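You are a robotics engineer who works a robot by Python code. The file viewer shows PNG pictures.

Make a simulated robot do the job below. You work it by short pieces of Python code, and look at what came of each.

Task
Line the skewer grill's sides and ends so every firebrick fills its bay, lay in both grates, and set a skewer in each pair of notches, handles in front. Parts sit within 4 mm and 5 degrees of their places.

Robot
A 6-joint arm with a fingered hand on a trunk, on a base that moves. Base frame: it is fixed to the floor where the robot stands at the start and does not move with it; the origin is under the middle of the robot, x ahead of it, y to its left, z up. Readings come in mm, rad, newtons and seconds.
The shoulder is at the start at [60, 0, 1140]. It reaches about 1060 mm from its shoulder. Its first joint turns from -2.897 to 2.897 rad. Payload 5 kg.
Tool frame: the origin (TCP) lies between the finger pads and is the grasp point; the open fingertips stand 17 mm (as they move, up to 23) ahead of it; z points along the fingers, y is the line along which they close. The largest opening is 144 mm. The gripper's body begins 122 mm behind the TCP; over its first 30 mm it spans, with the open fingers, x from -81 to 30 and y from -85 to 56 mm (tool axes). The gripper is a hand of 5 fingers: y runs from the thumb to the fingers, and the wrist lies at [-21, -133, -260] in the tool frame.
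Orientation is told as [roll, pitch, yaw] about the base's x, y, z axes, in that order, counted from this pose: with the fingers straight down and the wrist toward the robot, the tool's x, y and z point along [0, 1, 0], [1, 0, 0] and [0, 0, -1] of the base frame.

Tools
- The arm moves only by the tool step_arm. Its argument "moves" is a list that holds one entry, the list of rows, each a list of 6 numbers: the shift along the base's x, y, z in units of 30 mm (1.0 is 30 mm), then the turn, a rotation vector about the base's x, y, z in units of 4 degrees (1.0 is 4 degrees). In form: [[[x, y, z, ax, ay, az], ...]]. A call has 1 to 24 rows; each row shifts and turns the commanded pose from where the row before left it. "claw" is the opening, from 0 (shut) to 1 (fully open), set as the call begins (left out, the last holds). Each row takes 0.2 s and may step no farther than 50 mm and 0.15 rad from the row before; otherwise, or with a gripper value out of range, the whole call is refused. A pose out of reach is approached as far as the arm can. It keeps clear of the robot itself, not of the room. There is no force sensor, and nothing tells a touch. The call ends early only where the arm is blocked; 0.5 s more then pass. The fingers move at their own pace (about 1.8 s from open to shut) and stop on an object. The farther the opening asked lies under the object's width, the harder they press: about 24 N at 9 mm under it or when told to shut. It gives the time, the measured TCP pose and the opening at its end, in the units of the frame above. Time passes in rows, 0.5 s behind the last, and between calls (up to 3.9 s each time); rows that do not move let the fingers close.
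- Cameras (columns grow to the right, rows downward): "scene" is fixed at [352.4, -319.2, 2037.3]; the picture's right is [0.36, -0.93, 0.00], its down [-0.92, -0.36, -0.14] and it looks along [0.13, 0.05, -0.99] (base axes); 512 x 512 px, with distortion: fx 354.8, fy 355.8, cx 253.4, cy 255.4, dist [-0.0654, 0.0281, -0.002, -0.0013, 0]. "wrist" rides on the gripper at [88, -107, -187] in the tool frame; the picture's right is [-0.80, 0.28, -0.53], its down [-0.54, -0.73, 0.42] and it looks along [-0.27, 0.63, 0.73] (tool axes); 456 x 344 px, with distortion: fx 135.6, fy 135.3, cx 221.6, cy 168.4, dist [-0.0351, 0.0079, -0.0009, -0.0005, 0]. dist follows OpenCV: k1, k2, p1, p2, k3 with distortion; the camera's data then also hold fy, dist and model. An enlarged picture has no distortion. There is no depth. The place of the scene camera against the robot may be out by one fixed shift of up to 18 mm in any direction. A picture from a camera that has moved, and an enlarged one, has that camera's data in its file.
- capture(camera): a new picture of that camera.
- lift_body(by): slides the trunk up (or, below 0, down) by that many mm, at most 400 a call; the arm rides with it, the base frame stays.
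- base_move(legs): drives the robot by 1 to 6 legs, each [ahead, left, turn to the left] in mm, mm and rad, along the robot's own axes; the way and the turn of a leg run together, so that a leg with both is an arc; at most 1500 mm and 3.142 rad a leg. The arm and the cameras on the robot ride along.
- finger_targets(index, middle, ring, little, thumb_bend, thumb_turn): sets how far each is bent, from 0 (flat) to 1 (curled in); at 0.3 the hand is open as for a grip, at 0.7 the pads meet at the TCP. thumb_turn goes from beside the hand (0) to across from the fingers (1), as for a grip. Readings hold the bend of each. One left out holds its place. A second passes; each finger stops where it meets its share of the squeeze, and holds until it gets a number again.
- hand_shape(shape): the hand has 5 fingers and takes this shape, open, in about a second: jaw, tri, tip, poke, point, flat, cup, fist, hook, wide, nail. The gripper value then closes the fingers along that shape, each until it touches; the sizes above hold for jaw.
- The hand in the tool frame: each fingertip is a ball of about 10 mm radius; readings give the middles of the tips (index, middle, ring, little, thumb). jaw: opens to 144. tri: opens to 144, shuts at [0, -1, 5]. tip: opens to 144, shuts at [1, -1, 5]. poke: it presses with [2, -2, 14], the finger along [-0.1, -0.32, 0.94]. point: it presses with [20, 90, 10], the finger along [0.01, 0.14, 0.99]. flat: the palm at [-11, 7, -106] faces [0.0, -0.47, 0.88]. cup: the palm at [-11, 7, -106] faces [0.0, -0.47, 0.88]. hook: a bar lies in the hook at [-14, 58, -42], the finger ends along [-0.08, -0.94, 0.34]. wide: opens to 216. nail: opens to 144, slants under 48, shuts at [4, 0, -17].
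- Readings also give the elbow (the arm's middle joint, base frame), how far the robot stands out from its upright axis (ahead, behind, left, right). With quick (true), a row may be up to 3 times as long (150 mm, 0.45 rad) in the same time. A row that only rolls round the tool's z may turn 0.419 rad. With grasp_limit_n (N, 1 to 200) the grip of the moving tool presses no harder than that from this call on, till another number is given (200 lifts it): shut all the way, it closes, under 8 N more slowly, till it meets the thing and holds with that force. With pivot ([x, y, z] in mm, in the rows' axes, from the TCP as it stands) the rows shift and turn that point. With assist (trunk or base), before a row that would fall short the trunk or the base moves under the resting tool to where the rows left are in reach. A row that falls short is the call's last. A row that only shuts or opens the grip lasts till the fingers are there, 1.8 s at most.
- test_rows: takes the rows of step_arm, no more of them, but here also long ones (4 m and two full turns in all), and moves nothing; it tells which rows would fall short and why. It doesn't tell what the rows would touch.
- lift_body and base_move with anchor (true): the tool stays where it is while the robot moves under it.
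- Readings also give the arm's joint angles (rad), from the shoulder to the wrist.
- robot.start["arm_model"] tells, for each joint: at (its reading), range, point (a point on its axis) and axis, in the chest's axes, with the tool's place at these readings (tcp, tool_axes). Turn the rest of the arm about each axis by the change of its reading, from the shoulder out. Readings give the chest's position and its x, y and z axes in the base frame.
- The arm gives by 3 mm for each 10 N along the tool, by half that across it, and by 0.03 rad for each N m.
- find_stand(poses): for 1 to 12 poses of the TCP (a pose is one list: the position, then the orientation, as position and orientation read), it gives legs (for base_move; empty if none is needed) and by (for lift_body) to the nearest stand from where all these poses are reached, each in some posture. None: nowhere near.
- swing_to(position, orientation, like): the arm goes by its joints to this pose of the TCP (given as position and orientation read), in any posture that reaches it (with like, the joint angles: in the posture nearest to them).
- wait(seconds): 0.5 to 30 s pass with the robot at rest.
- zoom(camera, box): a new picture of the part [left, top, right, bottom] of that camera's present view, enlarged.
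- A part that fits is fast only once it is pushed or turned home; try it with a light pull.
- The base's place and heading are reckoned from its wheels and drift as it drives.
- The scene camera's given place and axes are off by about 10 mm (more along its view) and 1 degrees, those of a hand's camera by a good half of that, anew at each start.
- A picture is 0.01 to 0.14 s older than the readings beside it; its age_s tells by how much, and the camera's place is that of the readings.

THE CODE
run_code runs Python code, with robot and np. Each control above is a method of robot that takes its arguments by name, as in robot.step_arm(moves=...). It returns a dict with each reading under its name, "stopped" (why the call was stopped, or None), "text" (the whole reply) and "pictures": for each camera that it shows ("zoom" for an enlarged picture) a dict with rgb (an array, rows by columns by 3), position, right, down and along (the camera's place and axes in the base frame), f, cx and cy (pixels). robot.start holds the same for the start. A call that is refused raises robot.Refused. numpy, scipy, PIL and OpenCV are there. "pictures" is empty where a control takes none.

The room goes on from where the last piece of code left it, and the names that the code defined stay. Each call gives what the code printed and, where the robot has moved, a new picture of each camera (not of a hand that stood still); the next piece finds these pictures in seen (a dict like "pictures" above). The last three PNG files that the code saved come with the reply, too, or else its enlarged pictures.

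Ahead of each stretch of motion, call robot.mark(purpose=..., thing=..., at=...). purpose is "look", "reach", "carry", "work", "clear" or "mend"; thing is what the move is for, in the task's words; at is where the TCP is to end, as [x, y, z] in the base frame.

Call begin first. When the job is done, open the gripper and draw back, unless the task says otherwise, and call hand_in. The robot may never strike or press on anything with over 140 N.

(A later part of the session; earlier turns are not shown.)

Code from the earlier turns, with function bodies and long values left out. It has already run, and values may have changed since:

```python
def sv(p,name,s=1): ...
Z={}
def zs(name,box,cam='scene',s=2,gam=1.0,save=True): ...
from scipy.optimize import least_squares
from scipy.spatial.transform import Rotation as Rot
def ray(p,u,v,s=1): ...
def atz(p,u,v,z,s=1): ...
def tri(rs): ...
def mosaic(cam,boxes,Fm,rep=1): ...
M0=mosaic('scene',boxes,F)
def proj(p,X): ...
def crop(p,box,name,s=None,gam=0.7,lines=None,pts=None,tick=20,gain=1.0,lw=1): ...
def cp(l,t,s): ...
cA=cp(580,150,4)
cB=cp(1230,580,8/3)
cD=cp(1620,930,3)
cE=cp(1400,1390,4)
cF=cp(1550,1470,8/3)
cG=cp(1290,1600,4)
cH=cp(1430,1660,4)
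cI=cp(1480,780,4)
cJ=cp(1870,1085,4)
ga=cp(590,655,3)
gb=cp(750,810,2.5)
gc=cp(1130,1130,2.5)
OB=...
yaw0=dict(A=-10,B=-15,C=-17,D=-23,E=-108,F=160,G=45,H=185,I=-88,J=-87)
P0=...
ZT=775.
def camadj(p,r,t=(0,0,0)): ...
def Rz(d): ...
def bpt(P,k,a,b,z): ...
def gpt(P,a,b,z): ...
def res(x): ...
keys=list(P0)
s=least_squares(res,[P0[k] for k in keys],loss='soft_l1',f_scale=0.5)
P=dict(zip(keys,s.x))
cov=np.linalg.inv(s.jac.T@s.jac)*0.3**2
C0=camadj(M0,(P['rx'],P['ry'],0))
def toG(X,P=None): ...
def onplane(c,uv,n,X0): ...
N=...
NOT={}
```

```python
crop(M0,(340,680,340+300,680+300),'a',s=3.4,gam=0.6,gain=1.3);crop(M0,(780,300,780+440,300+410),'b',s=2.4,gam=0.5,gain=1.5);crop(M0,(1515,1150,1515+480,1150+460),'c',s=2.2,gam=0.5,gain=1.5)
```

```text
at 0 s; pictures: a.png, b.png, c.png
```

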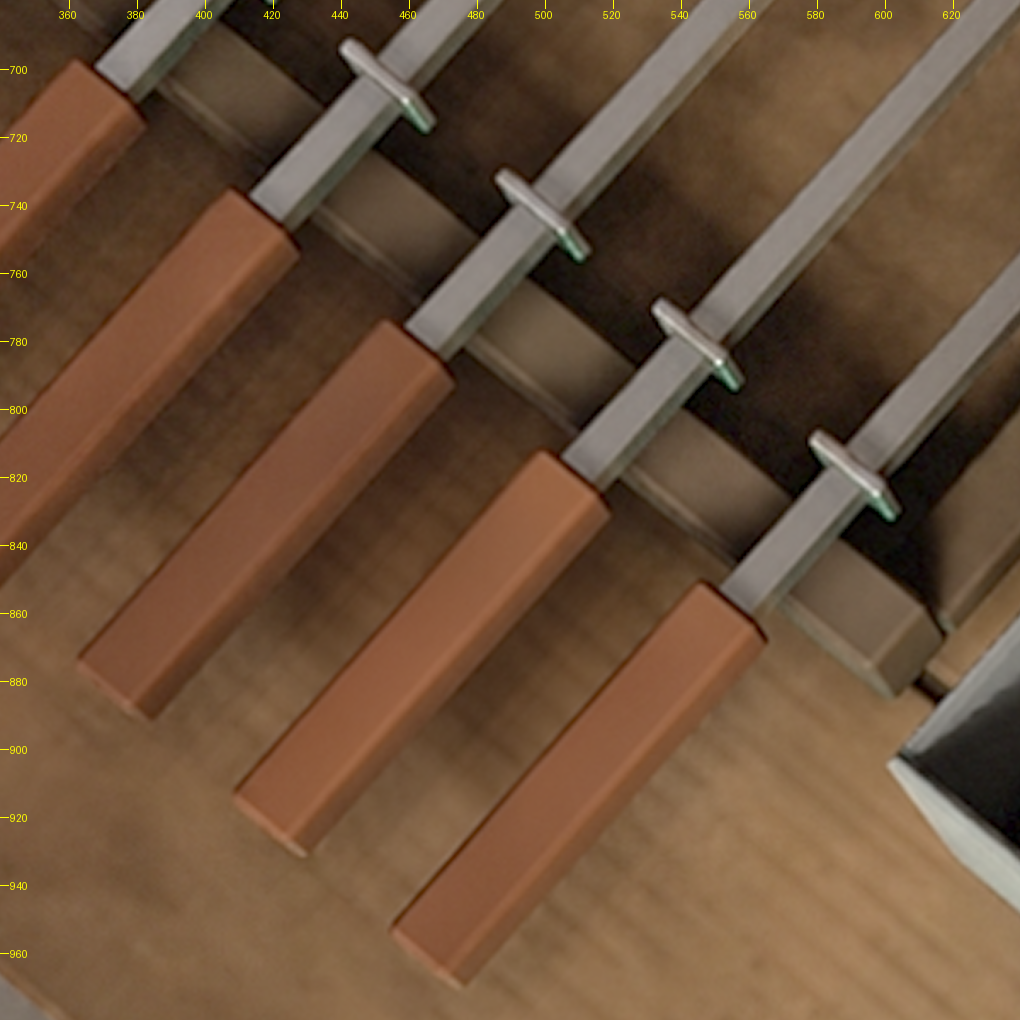

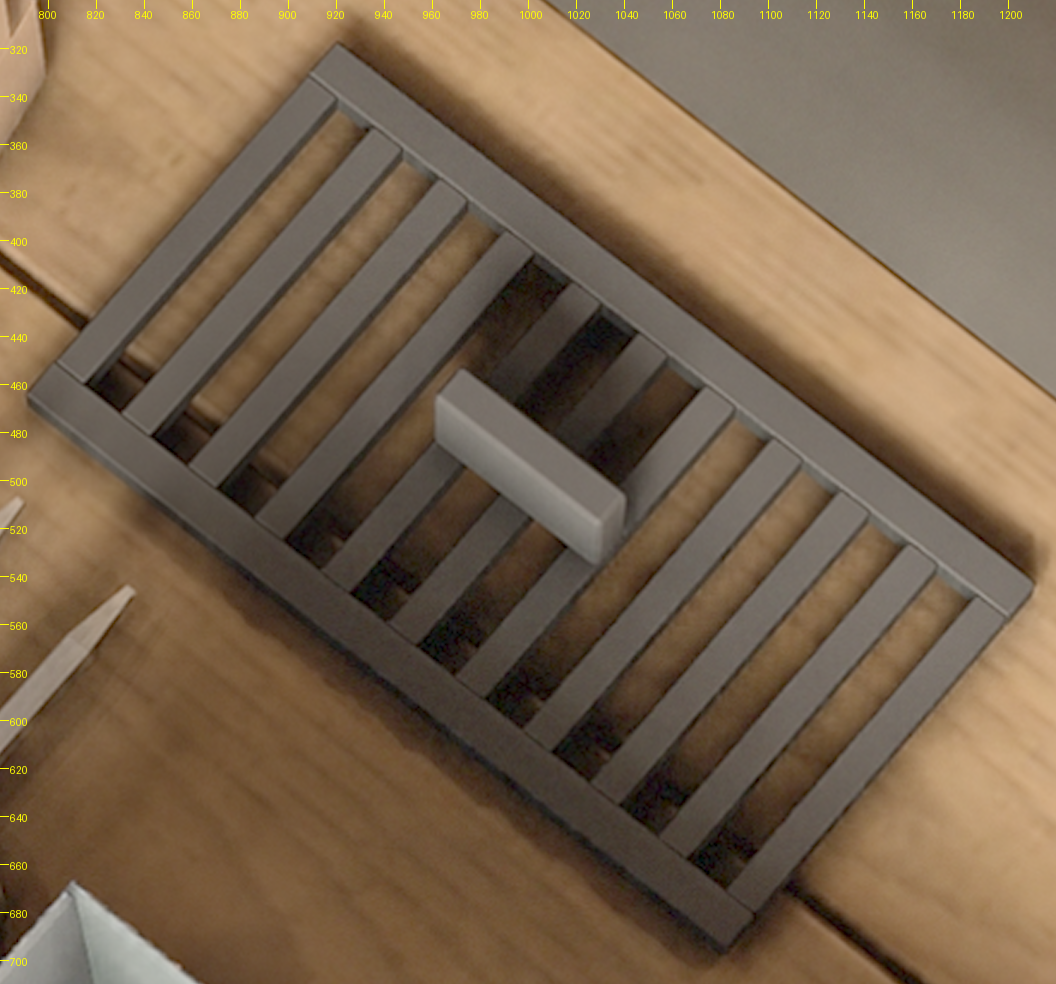

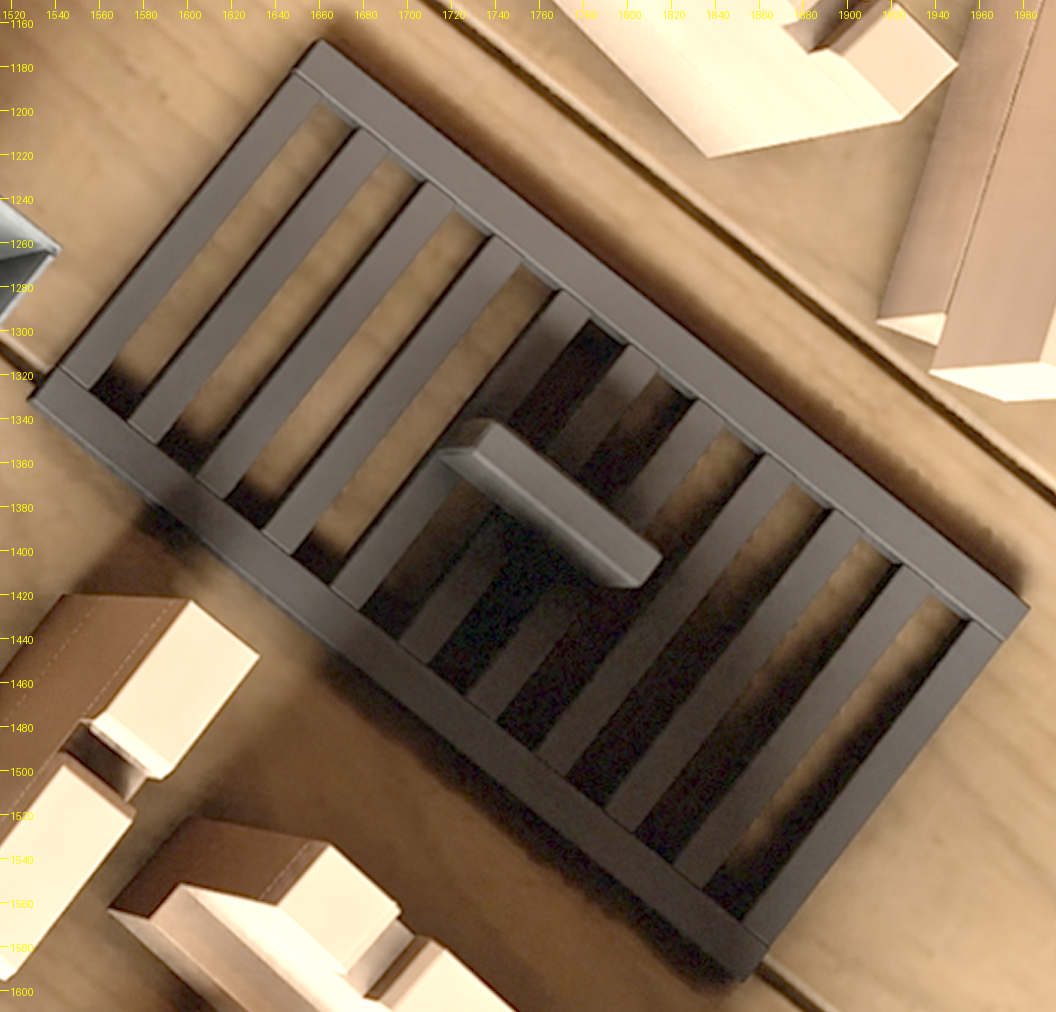

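```python
wb=[(x,y,x+74,y+56) for x in range(70,260,56) for y in range(25,190,40)]
W0=mosaic('wrist',wb,813.0)
print(W0['rgb'].shape,[round(p['f']) for p in W0['parts']])
crop(W0,(0,0,W0['rgb'].shape[1],W0['rgb'].shape[0]),'a',tick=100)
```

```text
(1349, 1511, 3) [791, 788, 789, 790, 785, 785, 800, 815, 818, 811, 792, 813, 828, 831, 823, 783, 800, 814, 817, 811]
at 0 s; pictures: a.png
```

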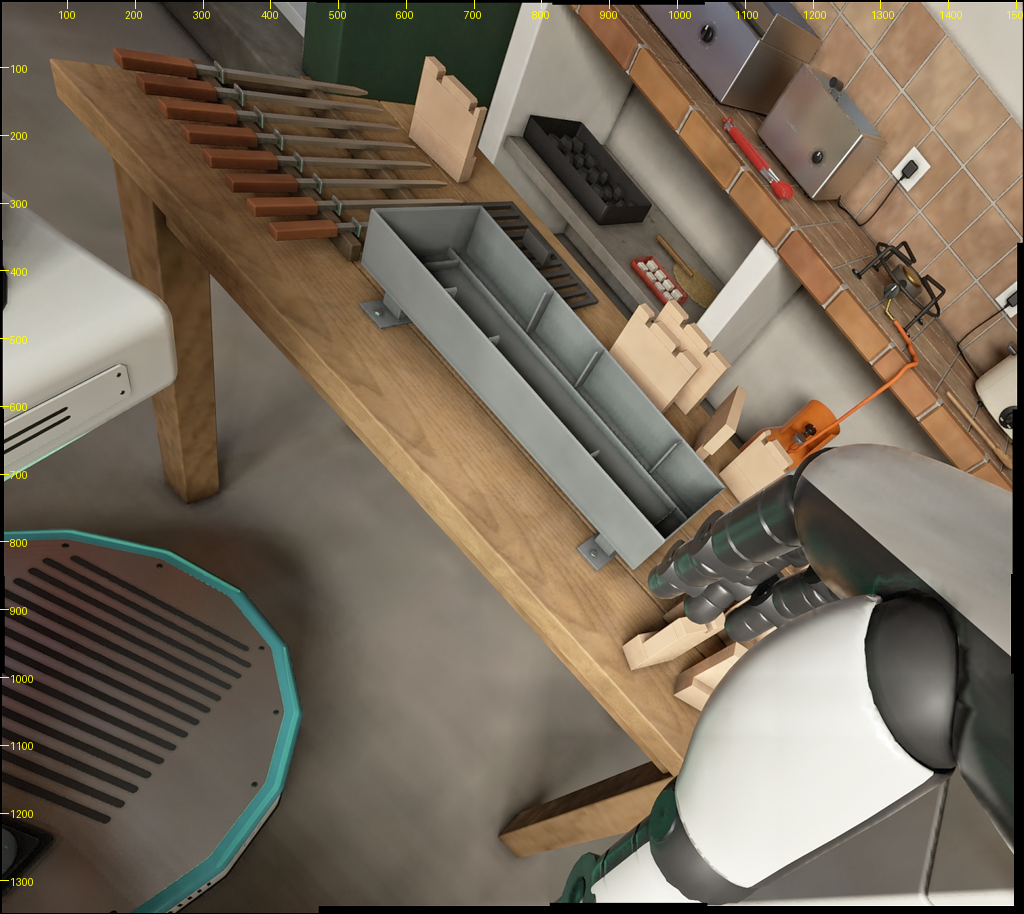

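```python
crop(W0,(520,70,520+400,70+440),'a',s=2.5,gam=0.7);crop(W0,(830,420,830+300,420+440),'b',s=2.5,gam=0.7);crop(W0,(150,50,150+560,50+360),'c',s=2,gam=0.7,gain=1.2)
```

```text
at 0 s; pictures: a.png, b.png, c.png
```

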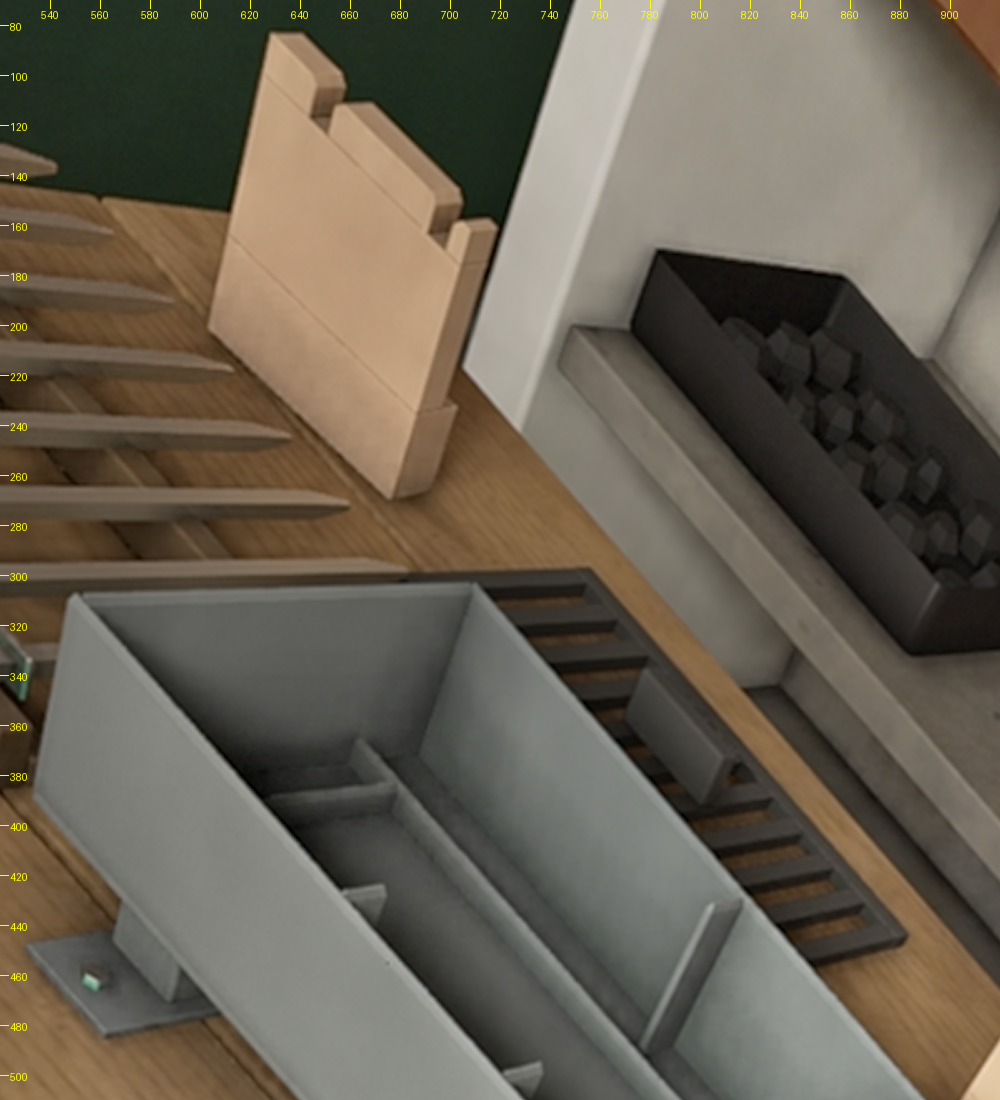

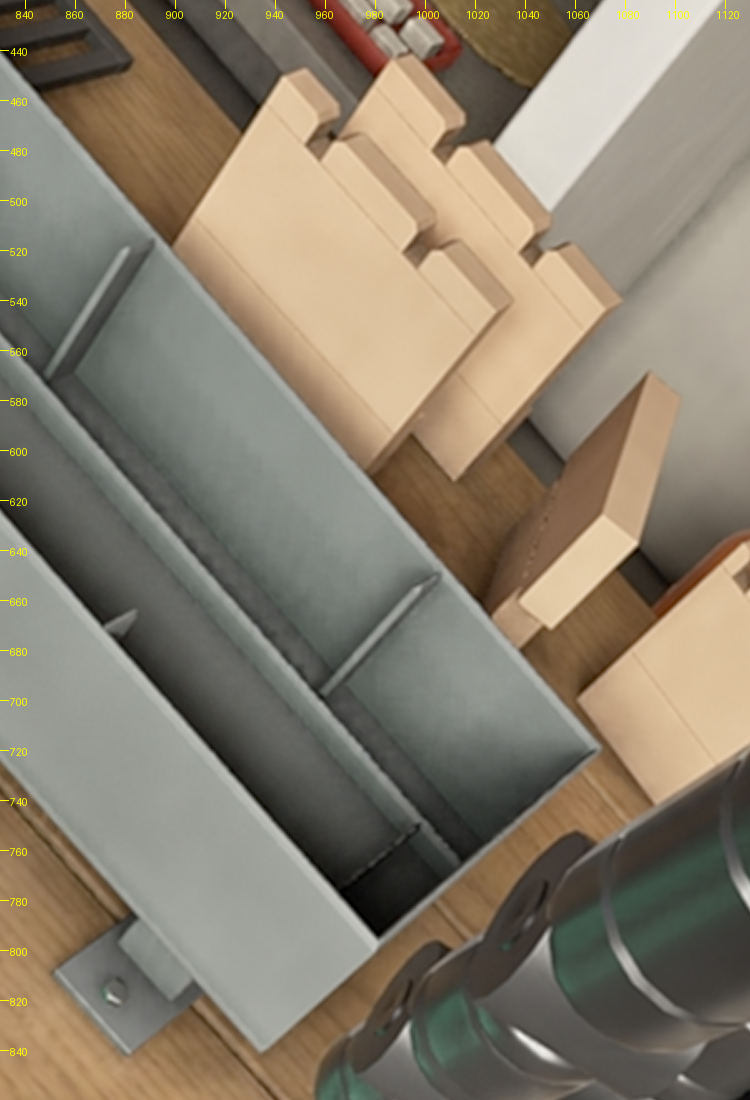

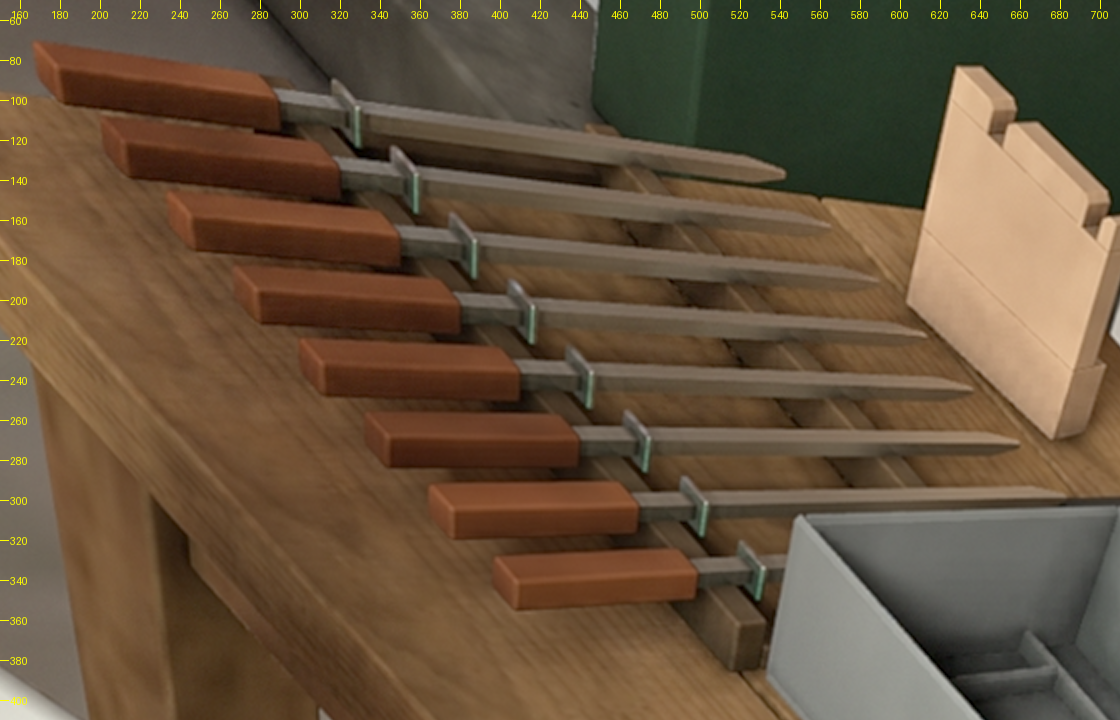

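```python
crop(M0,(60,270,60+800,270+720),'a',s=1.4,gam=0.6,gain=1.2,tick=50);zs('h0',[225,425,312,512],gam=0.5);zs('h1',[0,280,240,512],gam=0.7)
```

```text
at 0 s; pictures: a.png, h0.png, h1.png
```

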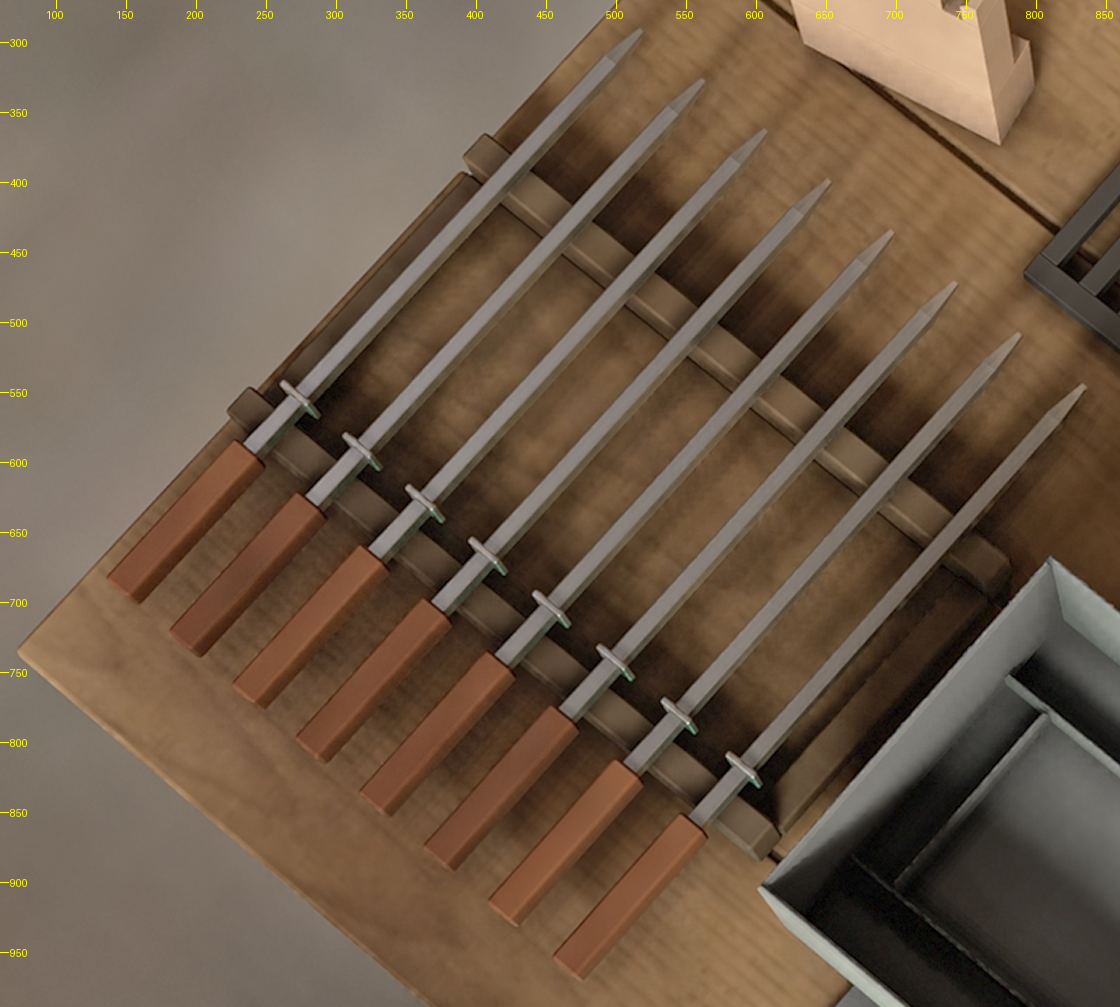

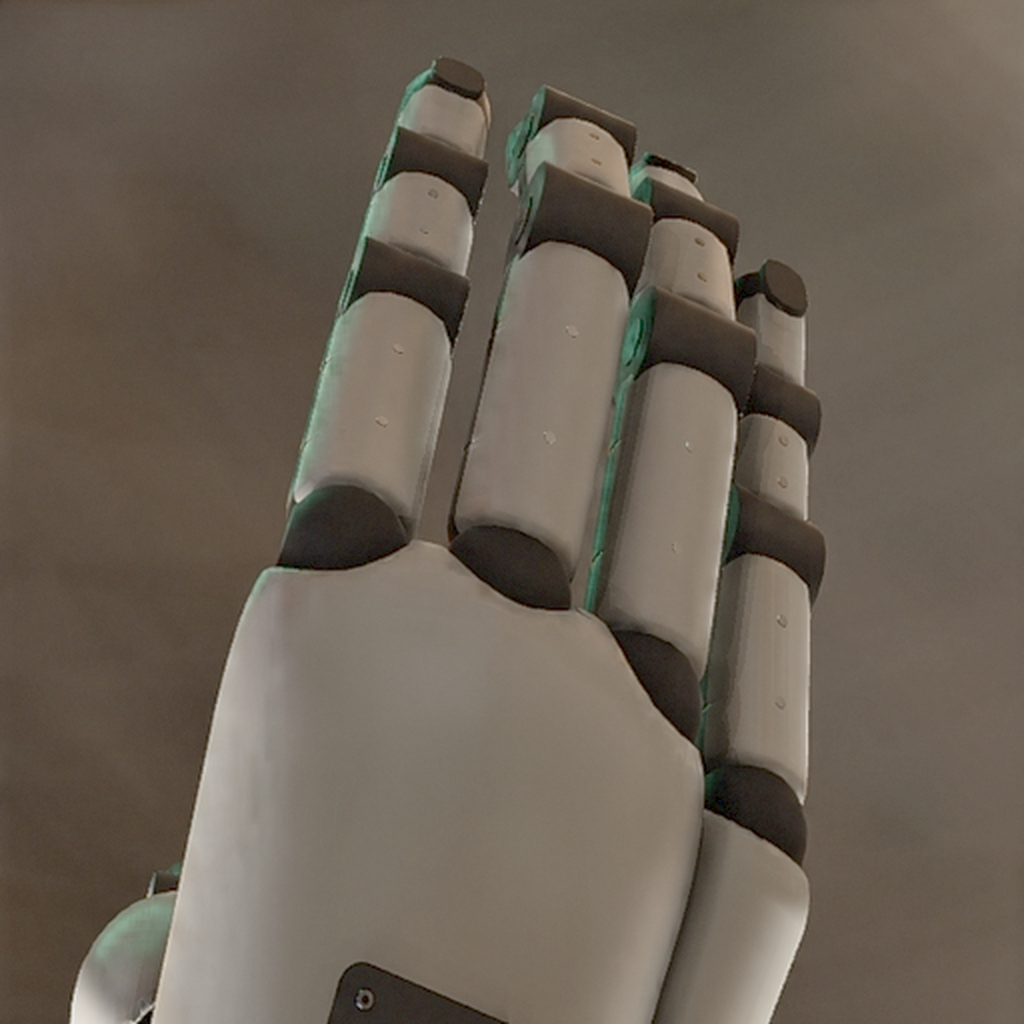

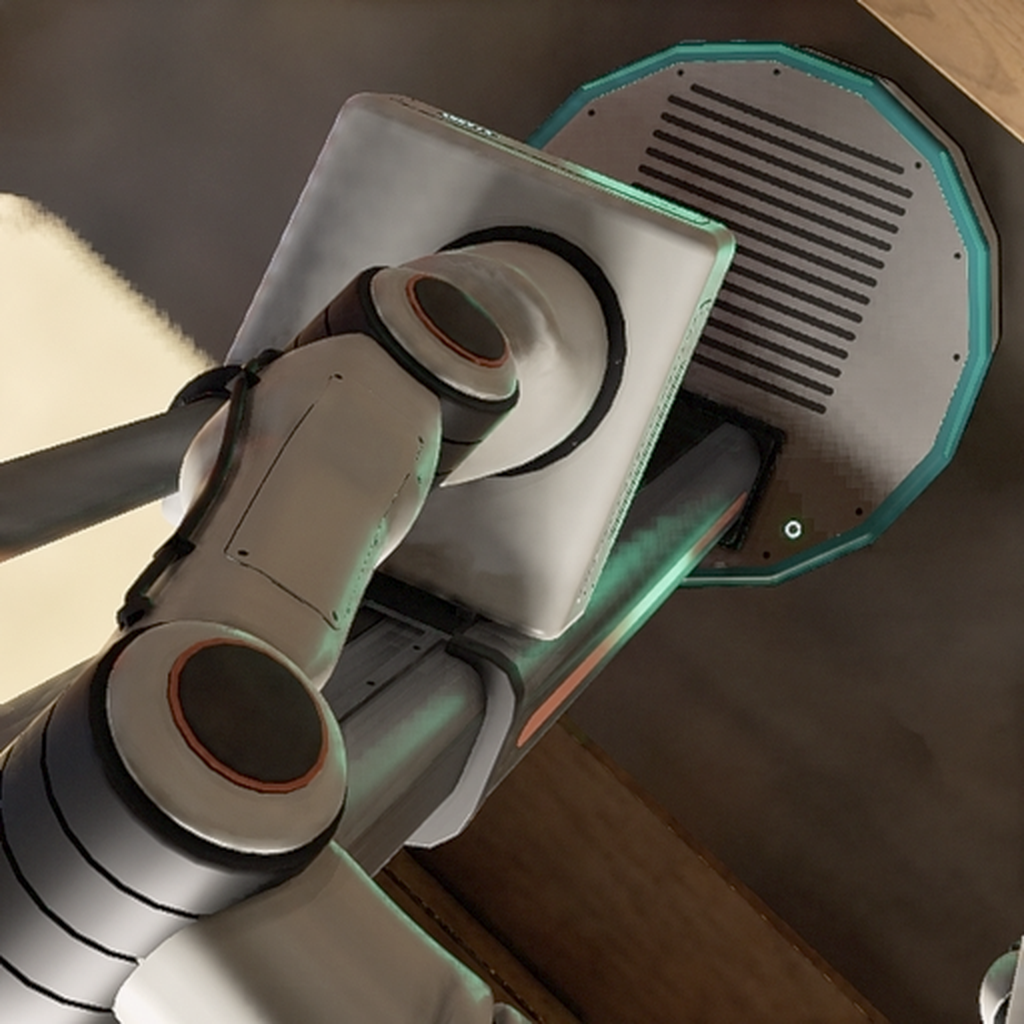

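```python
wa=cp(520,70,2.5);wb_=cp(830,420,2.5);wc=cp(150,50,2);sa=cp(340,680,3.4);ra=cp(780,300,2.4);rb=cp(1515,1150,2.2);sk=cp(60,270,1.4)
OW={'A':[('0',1,'H',wa(269,32)),('t',1,'H',wa(303,32)),('0',1,'0',wa(207,329)),('0',-1,'0',wa(393,499)),('tf',-1,'0',wa(427,492)),('tf',-1,'hl',wa(457,405)),('t',-1,'H',wa(497,230))],
'B':[('0',1,'H',wb_(283,74)),('t',-1,'H',wb_(514,298)),('0',-1,'H',wb_(498,310))],'C':[('0',1,'H',wb_(393,58)),('t',-1,'H',wb_(622,299)),('0',-1,'0',wb_(455,481))],
'D':[('0',1,'0',wb_(578,700))],'I':[('0',1,'He',wb_(650,371)),('te',1,'He',wb_(681,399)),('te',-1,'He',wb_(639,544)),('0',-1,'He',wb_(604,514)),('0',-1,'hs',wb_(518,602)),('te',-1,'hs',wb_(552,629))]}
P1=dict(P);P1.update(wrx=0,wry=0,wrz=0,wx=0,wy=0,wz=0)
def res2(x):
    P=dict(zip(keys2,x));r=list(res([P[k] for k in keys])[:-1]);c=camadj(W0,(P['wrx'],P['wry'],P['wrz']),(P['wx'],P['wy'],P['wz']))
    for k,o in OW.items():
        for a,b,z,uv in o: r+=list(proj(c,bpt(P,k,a,b,z))[0]-uv)
    W,L=P['gW']/2,P['gL']/2
    for X,uv in [((W,L,P['gtop']),wa(476,582)),((-W,L,P['gtop']),wa(71,595)),((W-2,L-2,P['gfl']),wa(418,755)),((-W,L,P['gbot']),wa(33,795)),((W,-L,P['gtop']),wb_(601,748)),((-W,-L,P['gtop']),wb_(377,948)),((-W,-L,P['gbot']),wb_(263,1053))]:
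        r+=list(proj(c,gpt(P,*X))[0]-uv)
    return np.array(r)
keys2=list(P1);s=least_squares(res2,[P1[k] for k in keys2],loss='soft_l1',f_scale=0.5)
P=dict(zip(keys2,s.x));print({k:round(float(v),2) for k,v in P.items()});print(np.std(s.fun),np.abs(s.fun).max());print(s.fun[-14:])
C0=camadj(M0,(P['rx'],P['ry'],0));CW=camadj(W0,(P['wrx'],P['wry'],P['wrz']),(P['wx'],P['wy'],P['wz']))
for nm,a,b in [('div1 top',gb(611,139),wa(713,903)),('div1 bot',gb(608,216),wa(645,1050)),('rail top',ga(570,292),wa(360,738)),('cross top',ga(650,374),wa(393,786)),('div3 top',gc(636,132),wb_(419,586)),('div3 bot',gc(574,163),wb_(323,695)),('crossR',gc(759,406),wb_(419,824)),
 ('grate BL',ra(337,41),wa(589,568)),('grate BR',ra(1034,583),wa(907,935)),('handle TL',ra(436,396),wa(646,672)),('handle TR',ra(603,522),wa(726,760)),('handle BR',ra(596,565),wa(704,803)),
 ('sk8 end topL',sa(392,927),wc(494,558)),('sk8 end topR',sa(445,973),wc(511,583)),('sk8 end botR',sa(462,988),wc(517,608)),('sk8 front topR',sa(753,627),wc(697,574)),('sk8 collar',sa(815,433),wc(742,543)),
 ('tip1',sk(641,31),wc(785,174)),('tip4',sk(829,181),wc(926,335)),('tip6',sk(956,284),wc(1020,443)),('sk1 end TL',sk(107,575),wc(35,42)),('rack',sa(876,672),wc(733,633)),('rack b',sa(893,698),wc(733,672))]:
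    X,e=tri([ray(C0,*a),ray(CW,*b)]);print(nm,toG(X),round(e[0],2))
zs('h1',[0,280,240,512],gam=0.7,save=False)
for nm,a,b in [('box corner',(736,240),(173,318)),('box corner2',(355,95),(20,208))]:
    X,e=tri([ray(Z['h1'],*a,2),ray(W0,*b,1024/1511)]);print(nm,X,e)
print('table',[toG(atz(C0,u*2,v*2,ZT)) for u,v in [(37,369),(349,30),(829,1047)]])
```

```text
{'rx': 0.62, 'ry': 0.07, 'H': 116.33, 't': 20.03, 'tf': 32.35, 'hl': 39.35, 'He': 101.4, 'te': 20.56, 'hs': 41.03, 'Lf': 97.08, 'gx': 531.79, 'gy': -308.55, 'gyaw': -18.87, 'gL': 523.11, 'gW': 179.33, 'gtop': 103.86, 'gfl': 32.47, 'gbot': 30.59, 'Ax': 910.72, 'Ay': 74.18, 'Ayaw': -7.55, 'AL': 102.41, 'Bx': 738.96, 'By': -404.34, 'Byaw': -15.76, 'BL': 132.9, 'Cx': 812.96, 'Cy': -444.27, 'Cyaw': -18.96, 'CL': 148.18, 'Dx': 670.03, 'Dy': -689.35, 'Dyaw': -26.31, 'DL': 163.63, 'Ex': 405.33, 'Ey': -620.36, 'Eyaw': -108.32, 'EL': 117.58, 'Fx': 385.0, 'Fy': -771.28, 'Fyaw': 158.04, 'FL': 179.05, 'Gx': 271.01, 'Gy': -610.63, 'Gyaw': 44.27, 'GL': 71.26, 'Hx': 282.75, 'Hy': -695.07, 'Hyaw': 181.97, 'HL': 87.07, 'Ix': 737.84, 'Iy': -552.09, 'Iyaw': -89.19, 'IL': 128.29, 'Jx': 656.44, 'Jy': -817.32, 'Jyaw': -89.48, 'JL': 128.68, 'wrx': 0.17, 'wry': -0.04, 'wrz': -0.12, 'wx': -15.69, 'wy': 11.78, 'wz': 7.34}
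0.5079487720472495 2.0641718011902412
[-0.76  0.47 -0.11 -0.34 -0.33  0.23  0.14  0.19  0.72  0.28  0.26 -0.46 -0.34 -0.82]
div1 top [ 68.32 107.37 104.76] 0.52
div1 bot [ 67.59 106.08  36.22] 0.85
rail top [ 51.71 258.53  44.27] 0.15
cross top [ 49.26 236.05  42.93] 0.1
div3 top [  68.62 -168.61  103.34] 0.33
div3 bot [  67.81 -168.83   35.25] 0.46
crossR [  49.91 -234.81   42.59] 0.27
grate BL [331.   386.77   4.47] 0.01
grate BR [332.01 152.19   4.24] 0.26
handle TL [263.44 294.81  30.75] 0.89
handle TR [264.15 240.57  31.9 ] 0.56
handle BR [261.77 240.11   9.72] 0.52
sk8 end topL [-162.18  329.13   32.37] 0.15
sk8 end topR [-162.71  317.53   30.88] 0.45
sk8 end botR [-162.2   315.52   22.21] 0.38
sk8 front topR [-81.64 316.37  32.2 ] 0.35
sk8 collar [-48.54 330.67  33.54] 0.5
tip1 [174.51 580.37  28.4 ] 0.78
tip4 [174.46 469.63  28.95] 0.37
tip6 [174.09 395.18  29.18] 0.45
sk1 end TL [-161.55  588.65   32.66] 0.34
rack [-73.24 299.79  16.67] 0.52
rack b [-72.78 298.47  -0.93] 0.72
box corner [ 182.91 -112.69  946.09] [np.float64(1.806593140072356), np.float64(1.80659314007251)]
box corner2 [212.65 128.55 908.3 ] [np.float64(81.18417874910631), np.float64(81.18417874910652)]
table [array([-213.31,  610.66,    0.  ]), array([376.27, 613.12,   0.  ]), array([-212.87, -611.94,    0.  ])]
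at 0 s; pictures: 062_zoom.png
```

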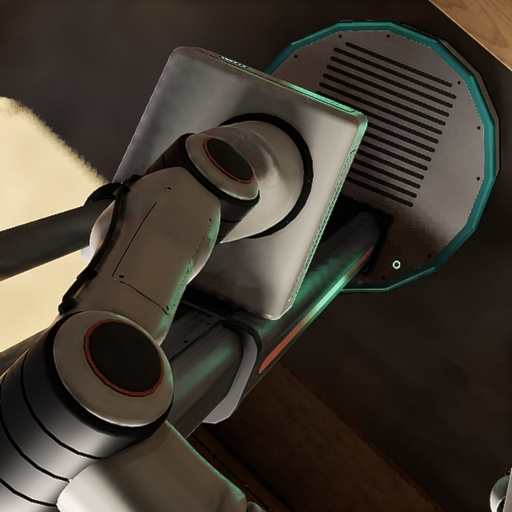

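```python
AM=robot.start['arm_model'];JI=[0,1,3,4,5,6]
Q0=np.array(AM['at'])[JI];PT=np.array(AM['point'])[JI];AX=np.array(AM['axis'])[JI];AX/=np.linalg.norm(AX,axis=1)[:,None];RG=np.array(AM['range'])[JI]
TA=np.array(AM['tool_axes']).T;TP=np.array(AM['tcp'])
RN=np.array([[0,1,0],[1,0,0],[0,0,-1.]]).T
def rod(a,t):
    K=np.array([[0,-a[2],a[1]],[a[2],0,-a[0]],[-a[1],a[0],0]]);return np.eye(3)+np.sin(t)*K+(1-np.cos(t))*K@K
def fk(q,full=False):
    R=np.eye(3);t=np.zeros(3);ps=[];ax=[]
    for i in range(6):
        ps.append(R@PT[i]+t);ax.append(R@AX[i])
        Ri=rod(AX[i],q[i]-Q0[i]);t=t+R@(PT[i]-Ri@PT[i]);R=R@Ri
    p=R@TP+t
    if full: return p,R@TA,np.array(ps),np.array(ax)
    return p,R@TA
def ik(p,R,q,n=40):
    q=np.array(q,float)
    for _ in range(n):
        pp,RR,ps,ax=fk(q,True);e=np.r_[(p-pp)/300,Rot.from_matrix(R@RR.T).as_rotvec()]
        if np.abs(e).max()<2e-4:break
        J=np.vstack([np.cross(ax,pp-ps).T/300,ax.T]);dq=np.linalg.solve(J.T@J+1e-4*np.eye(6),J.T@e)
        q+=dq*min(1,0.3/np.abs(dq).max())
    return q,np.abs(e).max()
def ikpath(p0,R0,p1,R1,q,n=12,yawd=None):
    out=[]
    for s in np.linspace(0,1,n+1)[1:]:
        R=Rot.from_rotvec(s*Rot.from_matrix(R1@R0.T).as_rotvec()).as_matrix()@R0 if yawd is None else Rz(s*yawd)@R0
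        q,e=ik(p0+(p1-p0)*s,R,q);out.append(np.r_[q,e])
    return np.array(out)
q=Q0.copy();p,R=fk(q)
o=ikpath(p,R,np.array([450,-450,-100.]),RN,q);print(o[::2]);q=o[-1,:6]
o=ikpath(np.array([450,-450,-100.]),RN,np.array([750,0,-200.]),RN,q);print(o[::2]);qn=o[-1,:6]
for d in (200,-200):
    print(d);print(ikpath(np.array([750,0,-200.]),RN,np.array([600,0,-200.]),RN,qn,n=10,yawd=d))
print(ikpath(np.array([750,0,-200.]),RN,np.array([400,0,-200.]),RN,qn,n=7))
```

```text
[[ 1.89  0.2   1.71  0.05  1.8  -2.58  0.  ]
 [ 1.75  0.15  1.8   0.16  1.64 -2.43  0.  ]
 [ 1.59  0.14  1.85  0.26  1.48 -2.28  0.  ]
 [ 1.43  0.16  1.87  0.34  1.33 -2.13  0.  ]
 [ 1.28  0.22  1.84  0.41  1.2  -1.99  0.  ]
 [ 1.14  0.3   1.77  0.46  1.09 -1.85  0.  ]]
[[ 1.    0.31  1.8   0.52  0.95 -1.73  0.  ]
 [ 0.83  0.25  1.91  0.6   0.78 -1.59  0.  ]
 [ 0.64  0.25  1.97  0.65  0.61 -1.43  0.  ]
 [ 0.45  0.28  1.97  0.64  0.46 -1.2   0.  ]
 [ 0.27  0.35  1.91  0.51  0.34 -0.88  0.  ]
 [ 0.11  0.46  1.8   0.21  0.29 -0.44  0.  ]]
200
[[ 0.12  0.53  1.71  0.63  0.48 -1.21  0.  ]
 [ 0.18  0.58  1.63  0.65  0.78 -1.69  0.  ]
 [ 0.21  0.66  1.51  0.5   1.09 -2.03  0.  ]
 [ 0.21  0.74  1.36  0.32  1.39 -2.33  0.  ]
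 [ 0.19  0.83  1.21  0.1   1.68 -2.65  0.  ]
 [ 0.15  0.9   1.09 -0.14  1.94 -2.98  0.  ]
 [ 0.1   0.94  1.02 -0.4   2.15 -3.33  0.  ]
 [ 0.04  0.93  1.03 -0.63  2.26 -3.66  0.  ]
 [-0.03  0.88  1.12 -0.78  2.24 -3.92  0.  ]
 [-0.1   0.8   1.27 -0.87  2.11 -4.09  0.  ]]
-200
[[-0.05  0.49  1.77 -0.83  0.41  0.92  0.  ]
 [-0.12  0.51  1.75 -1.07  0.7   1.32  0.  ]
 [-0.18  0.55  1.67 -1.11  1.01  1.51  0.  ]
 [-0.21  0.63  1.55 -1.1   1.32  1.63  0.  ]
 [-0.21  0.71  1.41 -1.08  1.6   1.72  0.  ]
 [-0.19  0.79  1.27 -1.07  1.87  1.82  0.  ]
 [-0.15  0.86  1.16 -1.03  2.08  1.94  0.  ]
 [-0.09  0.89  1.1  -0.95  2.22  2.11  0.  ]
 [-0.03  0.88  1.12 -0.78  2.24  2.37  0.  ]
 [ 0.04  0.83  1.2  -0.55  2.14  2.68  0.  ]]
[[ 0.04  0.41  1.9   0.1   0.21 -0.24  0.  ]
 [ 0.05  0.3   2.07  0.2   0.15 -0.31  0.  ]
 [ 0.06  0.19  2.23  0.36  0.1  -0.46  0.  ]
 [ 0.06  0.07  2.38  0.64  0.07 -0.73  0.  ]
 [ 0.07 -0.06  2.52  0.93  0.06 -1.02  0.  ]
 [ 0.09 -0.2   2.66  0.96  0.07 -1.07  0.  ]
 [ 0.11 -0.37  2.8   0.71  0.11 -0.85  0.  ]]
at 0 s; pictures: none, as the robot has not moved
```

```python
BR={}
for k in 'ABCDEFGHIJ':
    o=toG([P[k+'x'],P[k+'y'],ZT]);th=P[k+'yaw']-P['gyaw'];t=P['t'] if k not in 'IJ' else P['te']
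    BR[k]=dict(c=o+Rz(th)@[t/2,0,0],th=th,L=P[k+'L']);print(k,BR[k])
wr=np.array([-21,-133,-260.])
def margin(q):
    return min((q-RG[:,0]).min(),(RG[:,1]-q).min()),abs(q[4])
def solve(pc,psi):
    az=np.degrees(np.arctan2(pc[1],pc[0]-61));q=qn.copy();q[0]-=np.radians(az)
    r=np.hypot(pc[0]-61,pc[1]);p0=np.array([61,0,0])+Rz(az)@[690,0,-200]
    o=ikpath(p0,Rz(az)@RN,p0*[1,1,0]+[0,0,-50],None if 0 else Rz(az)@RN,q,n=2)
    o=ikpath(p0*[1,1,0]+[0,0,-50],Rz(az)@RN,pc,RN,o[-1,:6],n=8,yawd=psi-az)
    return o[-1,:6],o[-1,6]
tasks=[('A',BR['A']['c'],11),('C',BR['C']['c'],0),('D',BR['D']['c'],-7),('E',BR['E']['c'],-89),('F',BR['F']['c'],-3),('F2',BR['F']['c'],-183),('G',BR['G']['c'],63),('G2',BR['G']['c'],-117),('H',BR['H']['c'],21),('I',BR['I']['c'],-70),('J',BR['J']['c'],-70),
('pC',[78,184,0],-180),('pD',[78,-84,0],-180),('pH',[78,-215,0],0),('pG',[-78,100,0],0),('pF',[-78,-30,0],0),('pF2',[-78,-30,0],-180),('pB',[-78,-192,0],0),('pL',[0,249,0],-90),('pR',[0,-249,0],-90),('sk1',[25,582,-70],90),('sk1b',[25,582,-70],-90),('sk8',[25,322,-70],-90),('ps',[10,0,40],90),('ps2',[10,-215,40],90),('gr',[268,268,-80],0)]
for bx,by,hs in [(-500,0,270),(-490,30,250)]:
    print(bx,by,hs)
    for nm,c,psi in tasks:
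        out=[]
        for z in (100+c[2],265):
            q,e=solve(np.array([c[0]-bx,c[1]-by,z-hs]),psi);out.append(str(q.round(2))+(' FAIL' if e>1e-3 or margin(q)[0]<0.05 else ''))
        print(nm,*out)
```

```text
A {'c': array([244.59, 486.7 ,   0.  ]), 'th': np.float64(11.324642190038524), 'L': np.float64(102.41047623243249)}
B {'c': array([237.02, -23.08,   0.  ]), 'th': np.float64(3.1082930703858267), 'L': np.float64(132.9038407787909)}
C {'c': array([319.97, -37.48,   0.  ]), 'th': np.float64(-0.08729137935444342), 'L': np.float64(148.17779361622487)}
D {'c': array([ 263.92, -316.9 ,    0.  ]), 'th': np.float64(-7.432500634032802), 'L': np.float64(163.63301588951148)}
E {'c': array([ -18.7 , -345.96,    0.  ]), 'th': np.float64(-89.44729298812669), 'L': np.float64(117.5758401890195)}
F {'c': array([   0.78, -484.79,    0.  ]), 'th': np.float64(176.91644706891694), 'L': np.float64(179.05148850209582)}
G {'c': array([-144.51, -361.26,    0.  ]), 'th': np.float64(63.14329159604813), 'L': np.float64(71.25977914412994)}
H {'c': array([-119.98, -449.86,    0.  ]), 'th': np.float64(200.83795593388564), 'L': np.float64(87.06698024160147)}
I {'c': array([ 277.22, -173.47,    0.  ]), 'th': np.float64(-70.31638395788798), 'L': np.float64(128.2883381457751)}
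J {'c': array([ 285.93, -450.79,    0.  ]), 'th': np.float64(-70.60484041112821), 'L': np.float64(128.6784319631845)}
-500 0 270
A [-0.67  0.93  0.96 -0.65  0.83  0.51] [-0.67  0.91  0.59 -0.67  1.26  0.2 ]
C [ 0.1   0.67  1.4   0.01  0.5  -0.33] [ 0.1   0.55  1.18 -0.15  0.9  -0.37]
D [ 0.52  0.74  1.28  0.29  0.64 -0.88] [ 0.52  0.63  1.05  0.03  1.02 -0.8 ]
E [ 0.5   0.23  2.07 -1.14  0.83  1.52] [ 0.5   0.03  1.87 -0.99  1.17  1.04]
F [ 1.02  0.56  1.59  0.56  0.9  -1.73] [ 1.02  0.41  1.38  0.28  1.22 -1.54]
F2 [ 0.69  1.1   0.66 -1.34  2.45  1.53] [ 0.68  1.06  0.32 -2.27  3.35  0.51] FAIL
G [ 1.1   0.47  1.72  0.02  1.67 -2.91] [ 1.1   0.31  1.52 -0.2   2.1  -2.95]
G2 [ 0.61  0.13  2.2  -1.14  1.07  1.72] [ 0.61 -0.08  2.   -1.1   1.44  1.26]
H [ 1.2   0.48  1.7   0.39  1.28 -2.33] [ 1.2   0.33  1.51  0.18  1.63 -2.21]
I [ 0.09  0.74  1.29 -1.03  1.12  1.22] [ 0.09  0.63  1.05 -1.03  1.45  0.86]
J [ 0.47  1.07  0.7  -0.83  1.1   0.68] [ 0.47  1.25 -0.03 -0.93  1.71  0.19] FAIL
pC [-0.3   0.83  1.13 -0.63  2.26  2.61] [-0.3   0.75  0.86 -1.57  3.36  1.72] FAIL
pD [ 0.1   0.74  1.28 -0.83  2.2   2.28] [ 0.1   0.63  1.05 -1.73  3.24  1.36] FAIL
pH [ 0.55  0.23  2.07  0.78  0.48 -1.44] [ 0.55  0.03  1.87  0.27  0.85 -1.06]
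pG [-0.33 -0.34  2.68 -0.9   0.31  0.99] FAIL [-0.33 -0.6   2.41 -0.52  0.85  0.26]
pF [ 0.23 -0.37  2.7   0.59  0.26 -0.89] FAIL [ 0.23 -0.62  2.42 -0.01  0.84 -0.56]
pF2 [ 0.02  0.33  1.93 -0.6   1.85  2.54] [ 0.02  0.15  1.73 -0.96  2.45  2.17]
pB [ 0.76 -0.12  2.48  0.89  0.58 -1.77] [ 0.76 -0.36  2.25  0.32  0.99 -1.32]
pL [-0.74  0.5   1.67 -1.    1.75  1.94] [-0.74  0.35  1.47 -1.25  2.21  1.54]
pR [ 0.27  0.19  2.13 -1.15  0.99  1.65] [ 0.27 -0.02  1.92 -1.07  1.34  1.19]
sk1 [-0.74  0.85  1.28  0.55  0.81 -1.56] [-0.74  0.66  1.01  0.18  1.26 -1.34]
sk1b [-1.01  1.28  0.47 -0.95  2.22  1.95] FAIL [-1.01  1.12  0.22 -1.12  2.51  1.67] FAIL
sk8 [-0.8   0.78  1.41 -0.98  1.76  1.99] [-0.8   0.56  1.15 -1.37  2.41  1.41]
ps [ 0.28  0.26  1.91  0.23  1.48 -2.58] [ 0.28  0.14  1.75  0.07  1.79 -2.54]
ps2 [ 0.64  0.51  1.56 -0.07  1.82 -2.93] [ 0.64  0.41  1.38 -0.24  2.17 -2.98] FAIL
gr [-0.4   0.77  1.45 -0.78  0.45  0.84] [-0.4   0.53  1.21 -0.58  0.96  0.3 ]
-490 30 250
A [-0.64  0.81  1.11 -0.64  0.78  0.51] [-0.64  0.77  0.78 -0.64  1.19  0.21]
C [ 0.15  0.63  1.42  0.06  0.54 -0.43] [ 0.15  0.52  1.17 -0.13  0.94 -0.45]
D [ 0.56  0.74  1.23  0.27  0.72 -0.93] [ 0.56  0.66  0.95  0.02  1.12 -0.85]
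E [ 0.56  0.21  2.04 -1.1   0.82  1.41] [ 0.56  0.04  1.82 -0.96  1.17  0.94]
F [ 1.06  0.59  1.49  0.49  0.99 -1.72] [ 1.06  0.47  1.25  0.23  1.32 -1.57]
F2 [ 0.73  1.19  0.44 -1.56  2.68  1.25] [ 0.72  1.    0.38 -1.85  2.93  0.91] FAIL
G [ 1.13  0.5   1.62 -0.05  1.77 -2.95] [ 1.13  0.37  1.39 -0.29  2.23 -3.03] FAIL
G2 [ 0.68  0.12  2.15 -1.13  1.06  1.62] [ 0.68 -0.07  1.93 -1.09  1.44  1.17]
H [ 1.23  0.52  1.59  0.33  1.38 -2.33] [ 1.23  0.39  1.37  0.12  1.73 -2.24]
I [ 0.13  0.7   1.3  -1.02  1.1   1.17] [ 0.13  0.61  1.04 -1.02  1.45  0.8 ]
J [ 0.51  1.1   0.61 -0.8   1.14  0.58] [ 0.51  1.02  0.36 -0.83  1.49  0.31] FAIL
pC [-0.27  0.75  1.22 -0.65  2.26  2.58] [-0.27  0.67  0.93 -1.57  3.33  1.7 ] FAIL
pD [ 0.15  0.7   1.3  -0.88  2.23  2.21] [ 0.15  0.6   1.05 -1.4   2.87  1.68] FAIL
pH [ 0.62  0.22  2.03  0.69  0.57 -1.44] [ 0.62  0.04  1.81  0.26  0.94 -1.14]
pG [-0.21 -0.46  2.7  -0.54  0.34  0.52] FAIL [-0.21 -0.67  2.4  -0.42  0.91  0.06]
pF [ 0.36 -0.43  2.68  0.58  0.4  -1.04] FAIL [ 0.36 -0.63  2.38  0.05  0.94 -0.76]
pF2 [ 0.08  0.28  1.94 -0.66  1.9   2.47] [ 0.08  0.12  1.72 -1.06  2.53  2.05]
pB [ 0.84 -0.12  2.43  0.77  0.68 -1.76] [ 0.84 -0.33  2.17  0.3   1.09 -1.41]
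pL [-0.71  0.41  1.76 -1.01  1.74  1.92] [-0.71  0.26  1.54 -1.27  2.21  1.51]
pR [ 0.35  0.16  2.11 -1.12  0.98  1.55] [ 0.35 -0.03  1.89 -1.05  1.34  1.1 ]
sk1 [-0.72  0.74  1.41  0.58  0.8  -1.61] [-0.72  0.56  1.12  0.19  1.26 -1.37]
sk1b [-1.01  1.45  0.11 -1.32  2.64  1.53] FAIL [-1.    1.08  0.23 -1.14  2.55  1.64] FAIL
sk8 [-0.78  0.68  1.53 -0.98  1.73  1.99] [-0.78  0.47  1.25 -1.37  2.39  1.41]
ps [ 0.34  0.23  1.9   0.16  1.57 -2.64] [ 0.34  0.12  1.71 -0.    1.89 -2.61]
ps2 [ 0.69  0.52  1.49 -0.14  1.92 -2.99] FAIL [ 0.69  0.44  1.3  -0.34  2.3  -3.08] FAIL
gr [-0.37  0.68  1.54 -0.74  0.43  0.79] [-0.37  0.46  1.27 -0.55  0.96  0.25]
at 0 s; pictures: none, as the robot has not moved
```

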